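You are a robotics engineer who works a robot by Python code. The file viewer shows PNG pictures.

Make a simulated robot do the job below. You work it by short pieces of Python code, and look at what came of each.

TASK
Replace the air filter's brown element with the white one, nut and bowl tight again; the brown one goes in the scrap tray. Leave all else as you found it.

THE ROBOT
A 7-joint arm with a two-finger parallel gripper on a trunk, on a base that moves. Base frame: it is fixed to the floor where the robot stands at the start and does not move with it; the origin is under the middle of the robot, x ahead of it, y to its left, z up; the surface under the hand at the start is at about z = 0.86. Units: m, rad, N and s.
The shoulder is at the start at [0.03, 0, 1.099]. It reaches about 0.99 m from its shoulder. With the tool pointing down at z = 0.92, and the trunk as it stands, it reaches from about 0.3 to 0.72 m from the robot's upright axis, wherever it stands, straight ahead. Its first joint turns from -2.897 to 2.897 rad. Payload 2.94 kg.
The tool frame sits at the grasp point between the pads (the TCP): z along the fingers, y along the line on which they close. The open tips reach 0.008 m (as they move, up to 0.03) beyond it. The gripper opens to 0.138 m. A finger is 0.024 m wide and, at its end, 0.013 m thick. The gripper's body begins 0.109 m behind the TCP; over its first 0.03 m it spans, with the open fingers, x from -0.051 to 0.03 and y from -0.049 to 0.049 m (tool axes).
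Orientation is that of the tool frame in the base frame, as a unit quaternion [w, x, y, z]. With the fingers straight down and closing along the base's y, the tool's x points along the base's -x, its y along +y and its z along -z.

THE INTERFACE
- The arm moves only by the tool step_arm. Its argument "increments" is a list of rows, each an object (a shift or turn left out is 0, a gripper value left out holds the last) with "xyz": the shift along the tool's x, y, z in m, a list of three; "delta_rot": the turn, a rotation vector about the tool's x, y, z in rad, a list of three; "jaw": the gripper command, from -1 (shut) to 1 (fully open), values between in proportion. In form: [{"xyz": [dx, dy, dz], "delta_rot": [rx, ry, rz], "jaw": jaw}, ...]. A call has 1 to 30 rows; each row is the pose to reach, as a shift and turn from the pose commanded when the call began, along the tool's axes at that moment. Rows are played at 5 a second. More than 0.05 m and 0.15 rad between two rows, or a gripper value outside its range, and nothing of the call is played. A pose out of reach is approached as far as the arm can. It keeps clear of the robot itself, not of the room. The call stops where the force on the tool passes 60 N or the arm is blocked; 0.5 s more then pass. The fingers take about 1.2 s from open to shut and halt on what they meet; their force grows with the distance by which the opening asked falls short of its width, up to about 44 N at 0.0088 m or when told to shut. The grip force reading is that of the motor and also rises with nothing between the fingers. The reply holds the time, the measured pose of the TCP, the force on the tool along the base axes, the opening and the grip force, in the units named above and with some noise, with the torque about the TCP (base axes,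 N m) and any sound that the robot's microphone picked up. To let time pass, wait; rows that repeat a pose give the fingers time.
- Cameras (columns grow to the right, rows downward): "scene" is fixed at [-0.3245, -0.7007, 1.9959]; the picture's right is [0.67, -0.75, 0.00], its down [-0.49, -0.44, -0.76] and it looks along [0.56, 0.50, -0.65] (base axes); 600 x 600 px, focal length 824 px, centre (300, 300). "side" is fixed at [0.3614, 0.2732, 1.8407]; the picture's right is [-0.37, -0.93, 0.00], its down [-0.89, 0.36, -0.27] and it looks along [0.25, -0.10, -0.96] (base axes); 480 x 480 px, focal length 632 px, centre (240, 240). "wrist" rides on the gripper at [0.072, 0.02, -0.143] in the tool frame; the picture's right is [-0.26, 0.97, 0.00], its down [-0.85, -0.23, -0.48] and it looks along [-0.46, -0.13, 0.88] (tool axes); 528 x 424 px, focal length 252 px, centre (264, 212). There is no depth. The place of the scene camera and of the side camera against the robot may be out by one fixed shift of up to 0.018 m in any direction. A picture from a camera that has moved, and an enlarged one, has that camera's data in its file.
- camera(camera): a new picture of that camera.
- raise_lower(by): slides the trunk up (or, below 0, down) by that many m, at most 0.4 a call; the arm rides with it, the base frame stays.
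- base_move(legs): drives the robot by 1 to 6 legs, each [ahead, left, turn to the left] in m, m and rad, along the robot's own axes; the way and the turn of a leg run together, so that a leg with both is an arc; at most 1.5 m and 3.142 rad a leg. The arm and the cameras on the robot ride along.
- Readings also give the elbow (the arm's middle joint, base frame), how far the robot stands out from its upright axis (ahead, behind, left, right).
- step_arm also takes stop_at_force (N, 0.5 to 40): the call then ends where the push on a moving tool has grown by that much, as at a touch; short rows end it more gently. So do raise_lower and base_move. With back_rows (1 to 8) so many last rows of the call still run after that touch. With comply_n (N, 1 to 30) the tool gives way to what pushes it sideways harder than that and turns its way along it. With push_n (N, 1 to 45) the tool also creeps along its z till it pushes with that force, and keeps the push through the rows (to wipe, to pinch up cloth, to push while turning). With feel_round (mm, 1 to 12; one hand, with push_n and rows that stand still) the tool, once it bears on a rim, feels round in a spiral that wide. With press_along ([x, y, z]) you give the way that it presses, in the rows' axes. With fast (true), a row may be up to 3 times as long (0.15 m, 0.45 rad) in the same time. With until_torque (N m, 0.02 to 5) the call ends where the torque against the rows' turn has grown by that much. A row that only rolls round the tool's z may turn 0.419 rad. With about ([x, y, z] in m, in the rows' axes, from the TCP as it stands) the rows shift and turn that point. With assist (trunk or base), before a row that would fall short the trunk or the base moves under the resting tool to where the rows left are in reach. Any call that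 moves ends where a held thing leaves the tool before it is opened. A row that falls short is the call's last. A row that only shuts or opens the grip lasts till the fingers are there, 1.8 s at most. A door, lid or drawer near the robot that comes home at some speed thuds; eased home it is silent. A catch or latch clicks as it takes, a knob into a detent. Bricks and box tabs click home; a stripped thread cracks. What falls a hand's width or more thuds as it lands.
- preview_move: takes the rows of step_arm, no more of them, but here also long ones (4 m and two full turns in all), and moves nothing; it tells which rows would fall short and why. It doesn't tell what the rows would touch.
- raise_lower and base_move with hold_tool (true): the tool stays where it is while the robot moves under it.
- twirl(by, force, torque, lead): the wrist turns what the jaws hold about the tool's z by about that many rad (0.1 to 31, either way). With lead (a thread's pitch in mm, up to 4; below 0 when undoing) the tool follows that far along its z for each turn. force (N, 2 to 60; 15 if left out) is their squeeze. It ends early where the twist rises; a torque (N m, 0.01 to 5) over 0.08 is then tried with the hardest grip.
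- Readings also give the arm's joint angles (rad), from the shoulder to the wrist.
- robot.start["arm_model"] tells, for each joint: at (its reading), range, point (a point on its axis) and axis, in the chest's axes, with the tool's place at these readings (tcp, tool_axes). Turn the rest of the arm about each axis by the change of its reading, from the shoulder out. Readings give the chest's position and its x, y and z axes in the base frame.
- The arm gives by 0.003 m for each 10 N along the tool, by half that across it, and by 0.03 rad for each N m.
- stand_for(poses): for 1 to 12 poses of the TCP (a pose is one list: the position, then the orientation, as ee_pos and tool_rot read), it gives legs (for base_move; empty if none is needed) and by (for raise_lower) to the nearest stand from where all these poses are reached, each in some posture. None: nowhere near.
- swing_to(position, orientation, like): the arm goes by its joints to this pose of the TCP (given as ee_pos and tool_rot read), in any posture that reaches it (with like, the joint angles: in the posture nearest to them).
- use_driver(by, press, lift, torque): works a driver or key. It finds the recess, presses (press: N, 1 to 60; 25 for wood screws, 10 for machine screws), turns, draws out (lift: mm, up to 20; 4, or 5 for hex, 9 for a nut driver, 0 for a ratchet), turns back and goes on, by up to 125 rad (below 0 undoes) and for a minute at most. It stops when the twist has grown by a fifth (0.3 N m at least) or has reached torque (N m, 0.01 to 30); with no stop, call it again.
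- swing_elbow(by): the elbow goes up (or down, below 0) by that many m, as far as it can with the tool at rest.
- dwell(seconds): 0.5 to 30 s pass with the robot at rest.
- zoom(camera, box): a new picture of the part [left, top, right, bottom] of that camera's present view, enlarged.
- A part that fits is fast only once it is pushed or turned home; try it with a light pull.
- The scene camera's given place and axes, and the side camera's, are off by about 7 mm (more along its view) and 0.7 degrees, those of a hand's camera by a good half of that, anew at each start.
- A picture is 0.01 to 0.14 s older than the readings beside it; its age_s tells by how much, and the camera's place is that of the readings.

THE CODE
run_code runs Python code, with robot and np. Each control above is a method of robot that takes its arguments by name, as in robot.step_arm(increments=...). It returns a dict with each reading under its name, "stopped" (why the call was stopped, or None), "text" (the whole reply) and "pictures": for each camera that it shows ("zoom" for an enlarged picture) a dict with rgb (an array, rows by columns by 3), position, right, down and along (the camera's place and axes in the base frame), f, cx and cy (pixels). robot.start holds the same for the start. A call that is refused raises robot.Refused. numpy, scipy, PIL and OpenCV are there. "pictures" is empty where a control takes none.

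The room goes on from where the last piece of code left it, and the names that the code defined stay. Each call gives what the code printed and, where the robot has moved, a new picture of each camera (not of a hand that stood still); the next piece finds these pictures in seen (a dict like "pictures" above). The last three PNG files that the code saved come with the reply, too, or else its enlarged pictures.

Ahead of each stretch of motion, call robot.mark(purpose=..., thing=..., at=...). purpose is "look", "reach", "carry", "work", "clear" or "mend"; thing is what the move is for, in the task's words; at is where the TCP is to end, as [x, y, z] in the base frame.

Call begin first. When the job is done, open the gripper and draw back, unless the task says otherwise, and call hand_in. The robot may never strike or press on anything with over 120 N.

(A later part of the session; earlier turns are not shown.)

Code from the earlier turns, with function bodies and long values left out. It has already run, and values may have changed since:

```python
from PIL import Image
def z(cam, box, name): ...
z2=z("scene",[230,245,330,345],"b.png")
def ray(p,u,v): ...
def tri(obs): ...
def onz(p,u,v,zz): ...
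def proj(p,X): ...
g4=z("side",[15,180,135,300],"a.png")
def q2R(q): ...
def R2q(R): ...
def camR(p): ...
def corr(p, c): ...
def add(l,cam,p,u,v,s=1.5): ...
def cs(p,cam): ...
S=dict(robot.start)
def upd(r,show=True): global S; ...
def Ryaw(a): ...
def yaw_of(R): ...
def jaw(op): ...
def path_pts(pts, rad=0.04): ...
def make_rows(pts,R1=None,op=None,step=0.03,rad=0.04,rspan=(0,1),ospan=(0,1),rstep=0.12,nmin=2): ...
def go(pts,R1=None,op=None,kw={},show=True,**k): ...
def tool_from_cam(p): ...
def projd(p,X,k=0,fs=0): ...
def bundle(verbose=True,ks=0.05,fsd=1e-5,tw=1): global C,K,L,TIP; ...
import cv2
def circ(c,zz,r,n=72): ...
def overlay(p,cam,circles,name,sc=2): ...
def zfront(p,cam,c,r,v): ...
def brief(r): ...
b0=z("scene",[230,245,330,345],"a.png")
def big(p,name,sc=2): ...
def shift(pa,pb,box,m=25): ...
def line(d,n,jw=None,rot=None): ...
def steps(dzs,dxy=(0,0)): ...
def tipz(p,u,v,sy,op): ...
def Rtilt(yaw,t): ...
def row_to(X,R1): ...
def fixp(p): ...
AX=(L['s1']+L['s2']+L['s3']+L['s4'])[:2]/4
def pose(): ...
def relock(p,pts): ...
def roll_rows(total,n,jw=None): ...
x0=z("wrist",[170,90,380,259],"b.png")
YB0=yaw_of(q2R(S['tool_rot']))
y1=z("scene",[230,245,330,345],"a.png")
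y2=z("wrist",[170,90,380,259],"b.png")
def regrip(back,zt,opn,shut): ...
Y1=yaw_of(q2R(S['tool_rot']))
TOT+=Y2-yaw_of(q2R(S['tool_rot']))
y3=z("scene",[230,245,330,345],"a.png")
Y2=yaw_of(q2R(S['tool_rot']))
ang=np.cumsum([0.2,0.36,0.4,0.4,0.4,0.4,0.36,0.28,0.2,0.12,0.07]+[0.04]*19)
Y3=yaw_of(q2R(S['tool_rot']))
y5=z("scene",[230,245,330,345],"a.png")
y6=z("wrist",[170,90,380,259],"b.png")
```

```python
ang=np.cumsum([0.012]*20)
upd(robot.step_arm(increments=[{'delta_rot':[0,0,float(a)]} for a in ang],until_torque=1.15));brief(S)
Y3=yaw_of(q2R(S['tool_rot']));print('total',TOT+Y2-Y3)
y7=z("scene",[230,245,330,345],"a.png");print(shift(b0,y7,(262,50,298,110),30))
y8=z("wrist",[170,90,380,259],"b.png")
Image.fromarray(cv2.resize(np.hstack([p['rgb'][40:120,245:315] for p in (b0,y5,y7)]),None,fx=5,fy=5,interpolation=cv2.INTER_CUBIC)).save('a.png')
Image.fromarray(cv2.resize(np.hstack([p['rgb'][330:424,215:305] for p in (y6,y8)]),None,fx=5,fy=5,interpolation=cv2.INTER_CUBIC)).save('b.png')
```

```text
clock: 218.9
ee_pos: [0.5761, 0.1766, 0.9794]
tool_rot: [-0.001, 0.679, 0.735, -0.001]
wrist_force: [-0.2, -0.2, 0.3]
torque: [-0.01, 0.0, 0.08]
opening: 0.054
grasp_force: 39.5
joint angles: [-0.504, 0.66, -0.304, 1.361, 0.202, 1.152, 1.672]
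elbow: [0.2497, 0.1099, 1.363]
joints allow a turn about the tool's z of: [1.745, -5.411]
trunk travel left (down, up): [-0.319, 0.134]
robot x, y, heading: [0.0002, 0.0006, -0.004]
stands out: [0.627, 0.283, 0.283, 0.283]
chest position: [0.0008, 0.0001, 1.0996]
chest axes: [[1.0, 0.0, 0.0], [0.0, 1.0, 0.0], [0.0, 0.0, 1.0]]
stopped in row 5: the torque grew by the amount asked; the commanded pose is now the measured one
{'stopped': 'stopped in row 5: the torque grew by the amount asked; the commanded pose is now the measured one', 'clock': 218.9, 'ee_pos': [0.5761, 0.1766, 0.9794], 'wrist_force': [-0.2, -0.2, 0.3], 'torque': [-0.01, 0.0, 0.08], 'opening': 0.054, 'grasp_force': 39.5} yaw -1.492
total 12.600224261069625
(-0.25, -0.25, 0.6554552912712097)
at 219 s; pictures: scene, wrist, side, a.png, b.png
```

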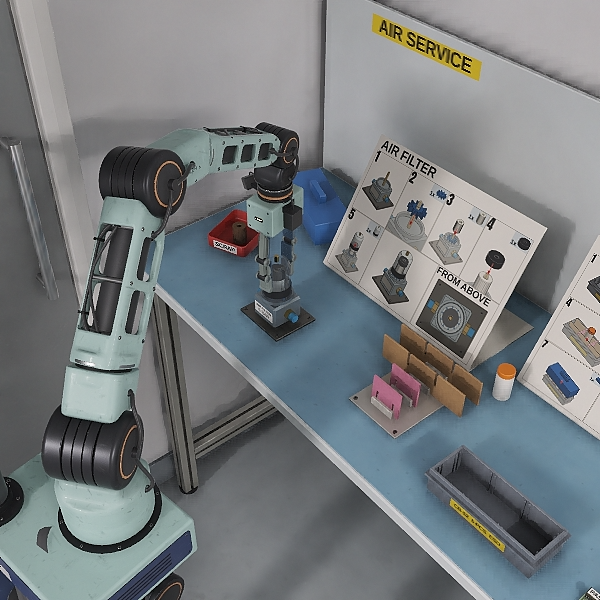

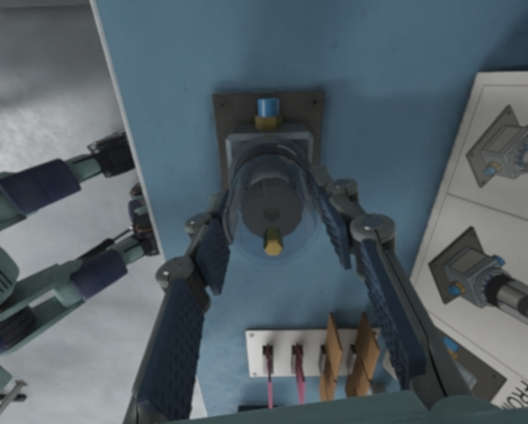

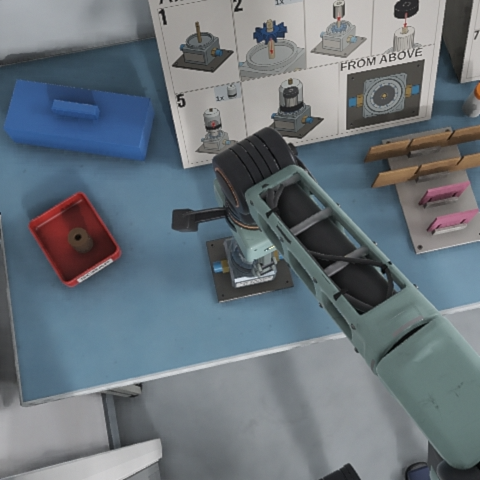

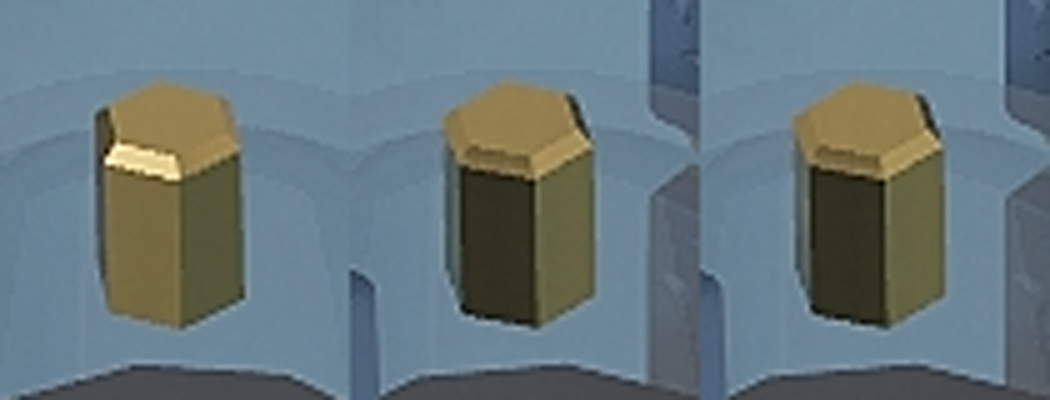

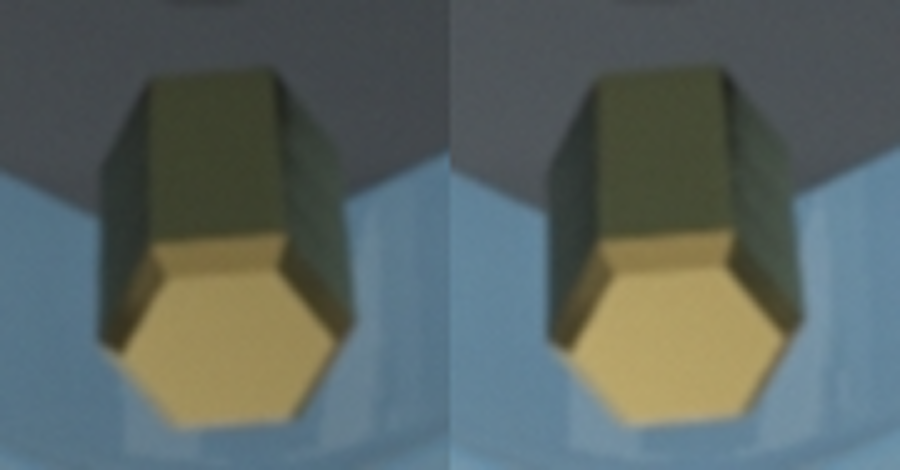

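```python
tgt=[0.50,0.10,1.17]
robot.mark(purpose="clear",thing="bowl",at=tgt)
upd(robot.step_arm(increments=[{'jaw':jaw(0.076)}]),False);brief(S)
P,R=pose()
go([[*P[:2],1.12],tgt],Ryaw(-0.6),0.138,step=0.035,rad=0.05,rspan=(0.3,1),ospan=(0.1,1))
f1=z("scene",[230,245,330,345],"a.png");print('bowl',shift(z2,f1,(230,268,330,298)),'plate',shift(z2,f1,(255,520,310,570)))
Image.fromarray(np.hstack([z2['rgb'],f1['rgb']])).save('a.png')
f2=z("side",[15,180,135,300],"b.png");print('tray',shift(g4,f2,(240,300,400,420)))
f3=z("side",[195,205,305,315],"b.png")
Image.fromarray(np.hstack([f2['rgb'],f3['rgb']])).save('b.png')
```

```text
{'stopped': None, 'clock': 219.7, 'ee_pos': [0.5761, 0.1766, 0.9795], 'wrist_force': [-0.7, 1.0, 0.3], 'mean force': [-0.11, -0.13, -0.21], 'torque': [0.03, 0.03, 0.0], 'opening': 0.0758, 'grasp_force': 0.1} yaw -1.492
clock: 223.2
ee_pos: [0.5015, 0.1, 1.1699]
tool_rot: [-0.001, 0.293, 0.956, 0.0]
wrist_force: [-0.2, -0.1, 0.2]
torque: [0.0, -0.01, -0.01]
opening: 0.1359
grasp_force: 0.0
joint angles: [-0.356, 0.279, -0.194, 1.375, 0.056, 1.496, 0.759]
elbow: [0.1529, 0.0405, 1.4352]
joints allow a turn about the tool's z of: [2.269, -3.84]
trunk travel left (down, up): [-0.319, 0.134]
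robot x, y, heading: [0.0002, 0.0006, -0.004]
stands out: [0.558, 0.283, 0.283, 0.283]
chest position: [0.0009, 0.0002, 1.0996]
chest axes: [[1.0, 0.0, -0.0001], [0.0, 1.0, -0.0001], [0.0001, 0.0001, 1.0]]
bowl (0.0, 0.0, 0.9018460512161255) plate (0.0, 0.0, 0.9952380061149597)
tray (0.0, 0.0, 0.9902439713478088)
at 223 s; pictures: scene, wrist, side, a.png, b.png
```

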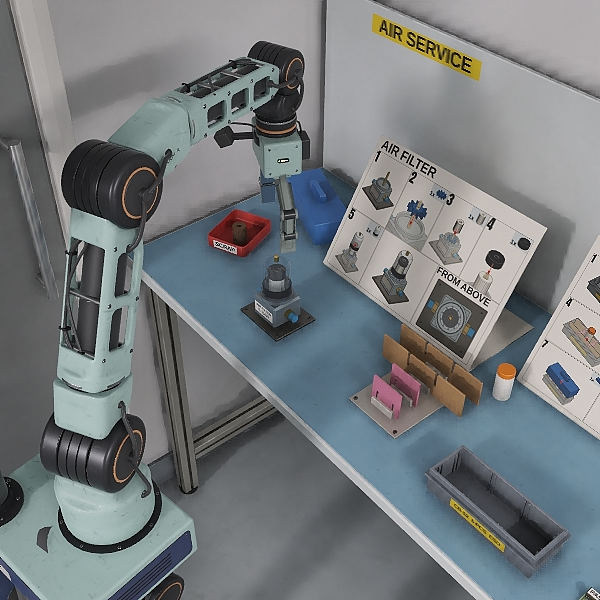

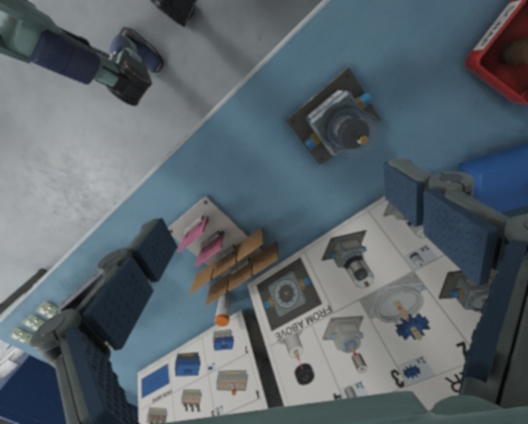

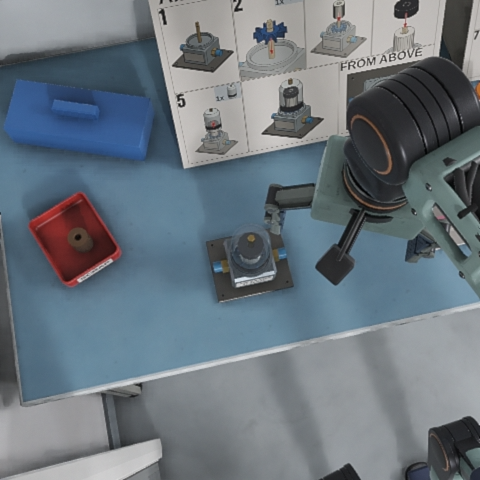

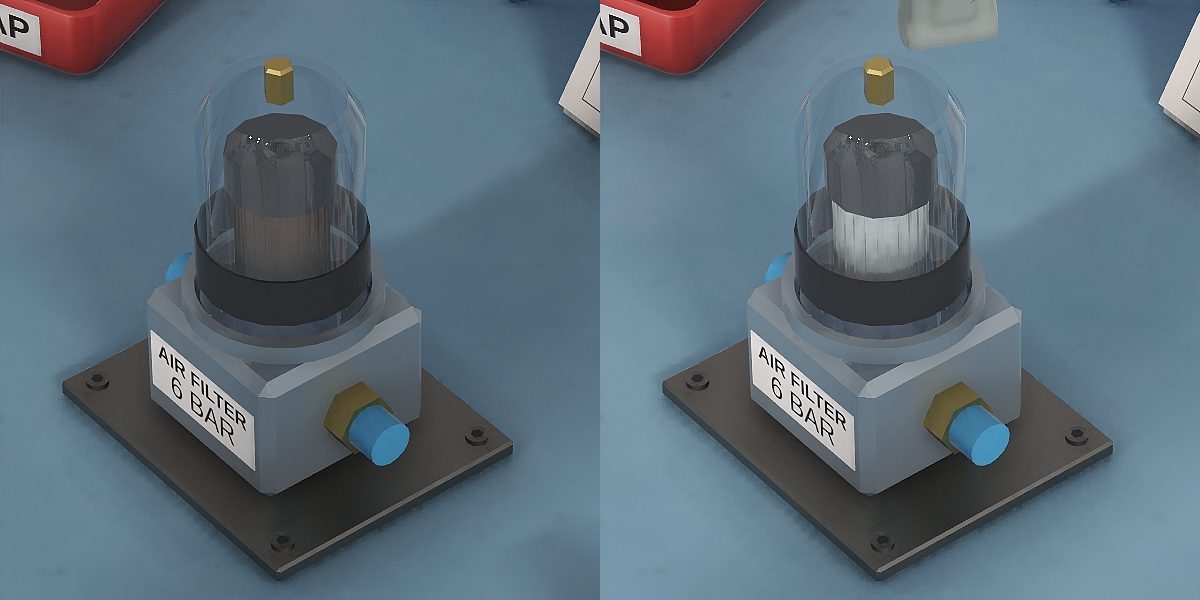

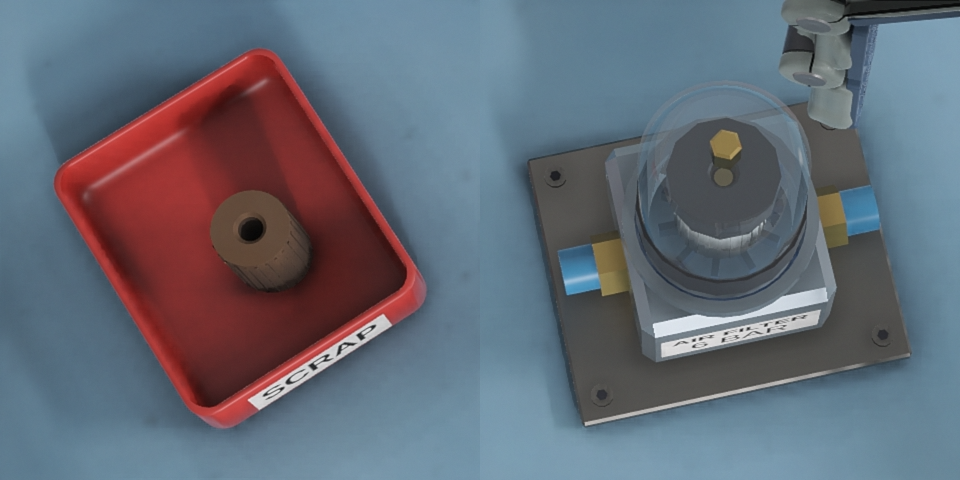

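Request:
hand_in()

```text
Handed in.
```

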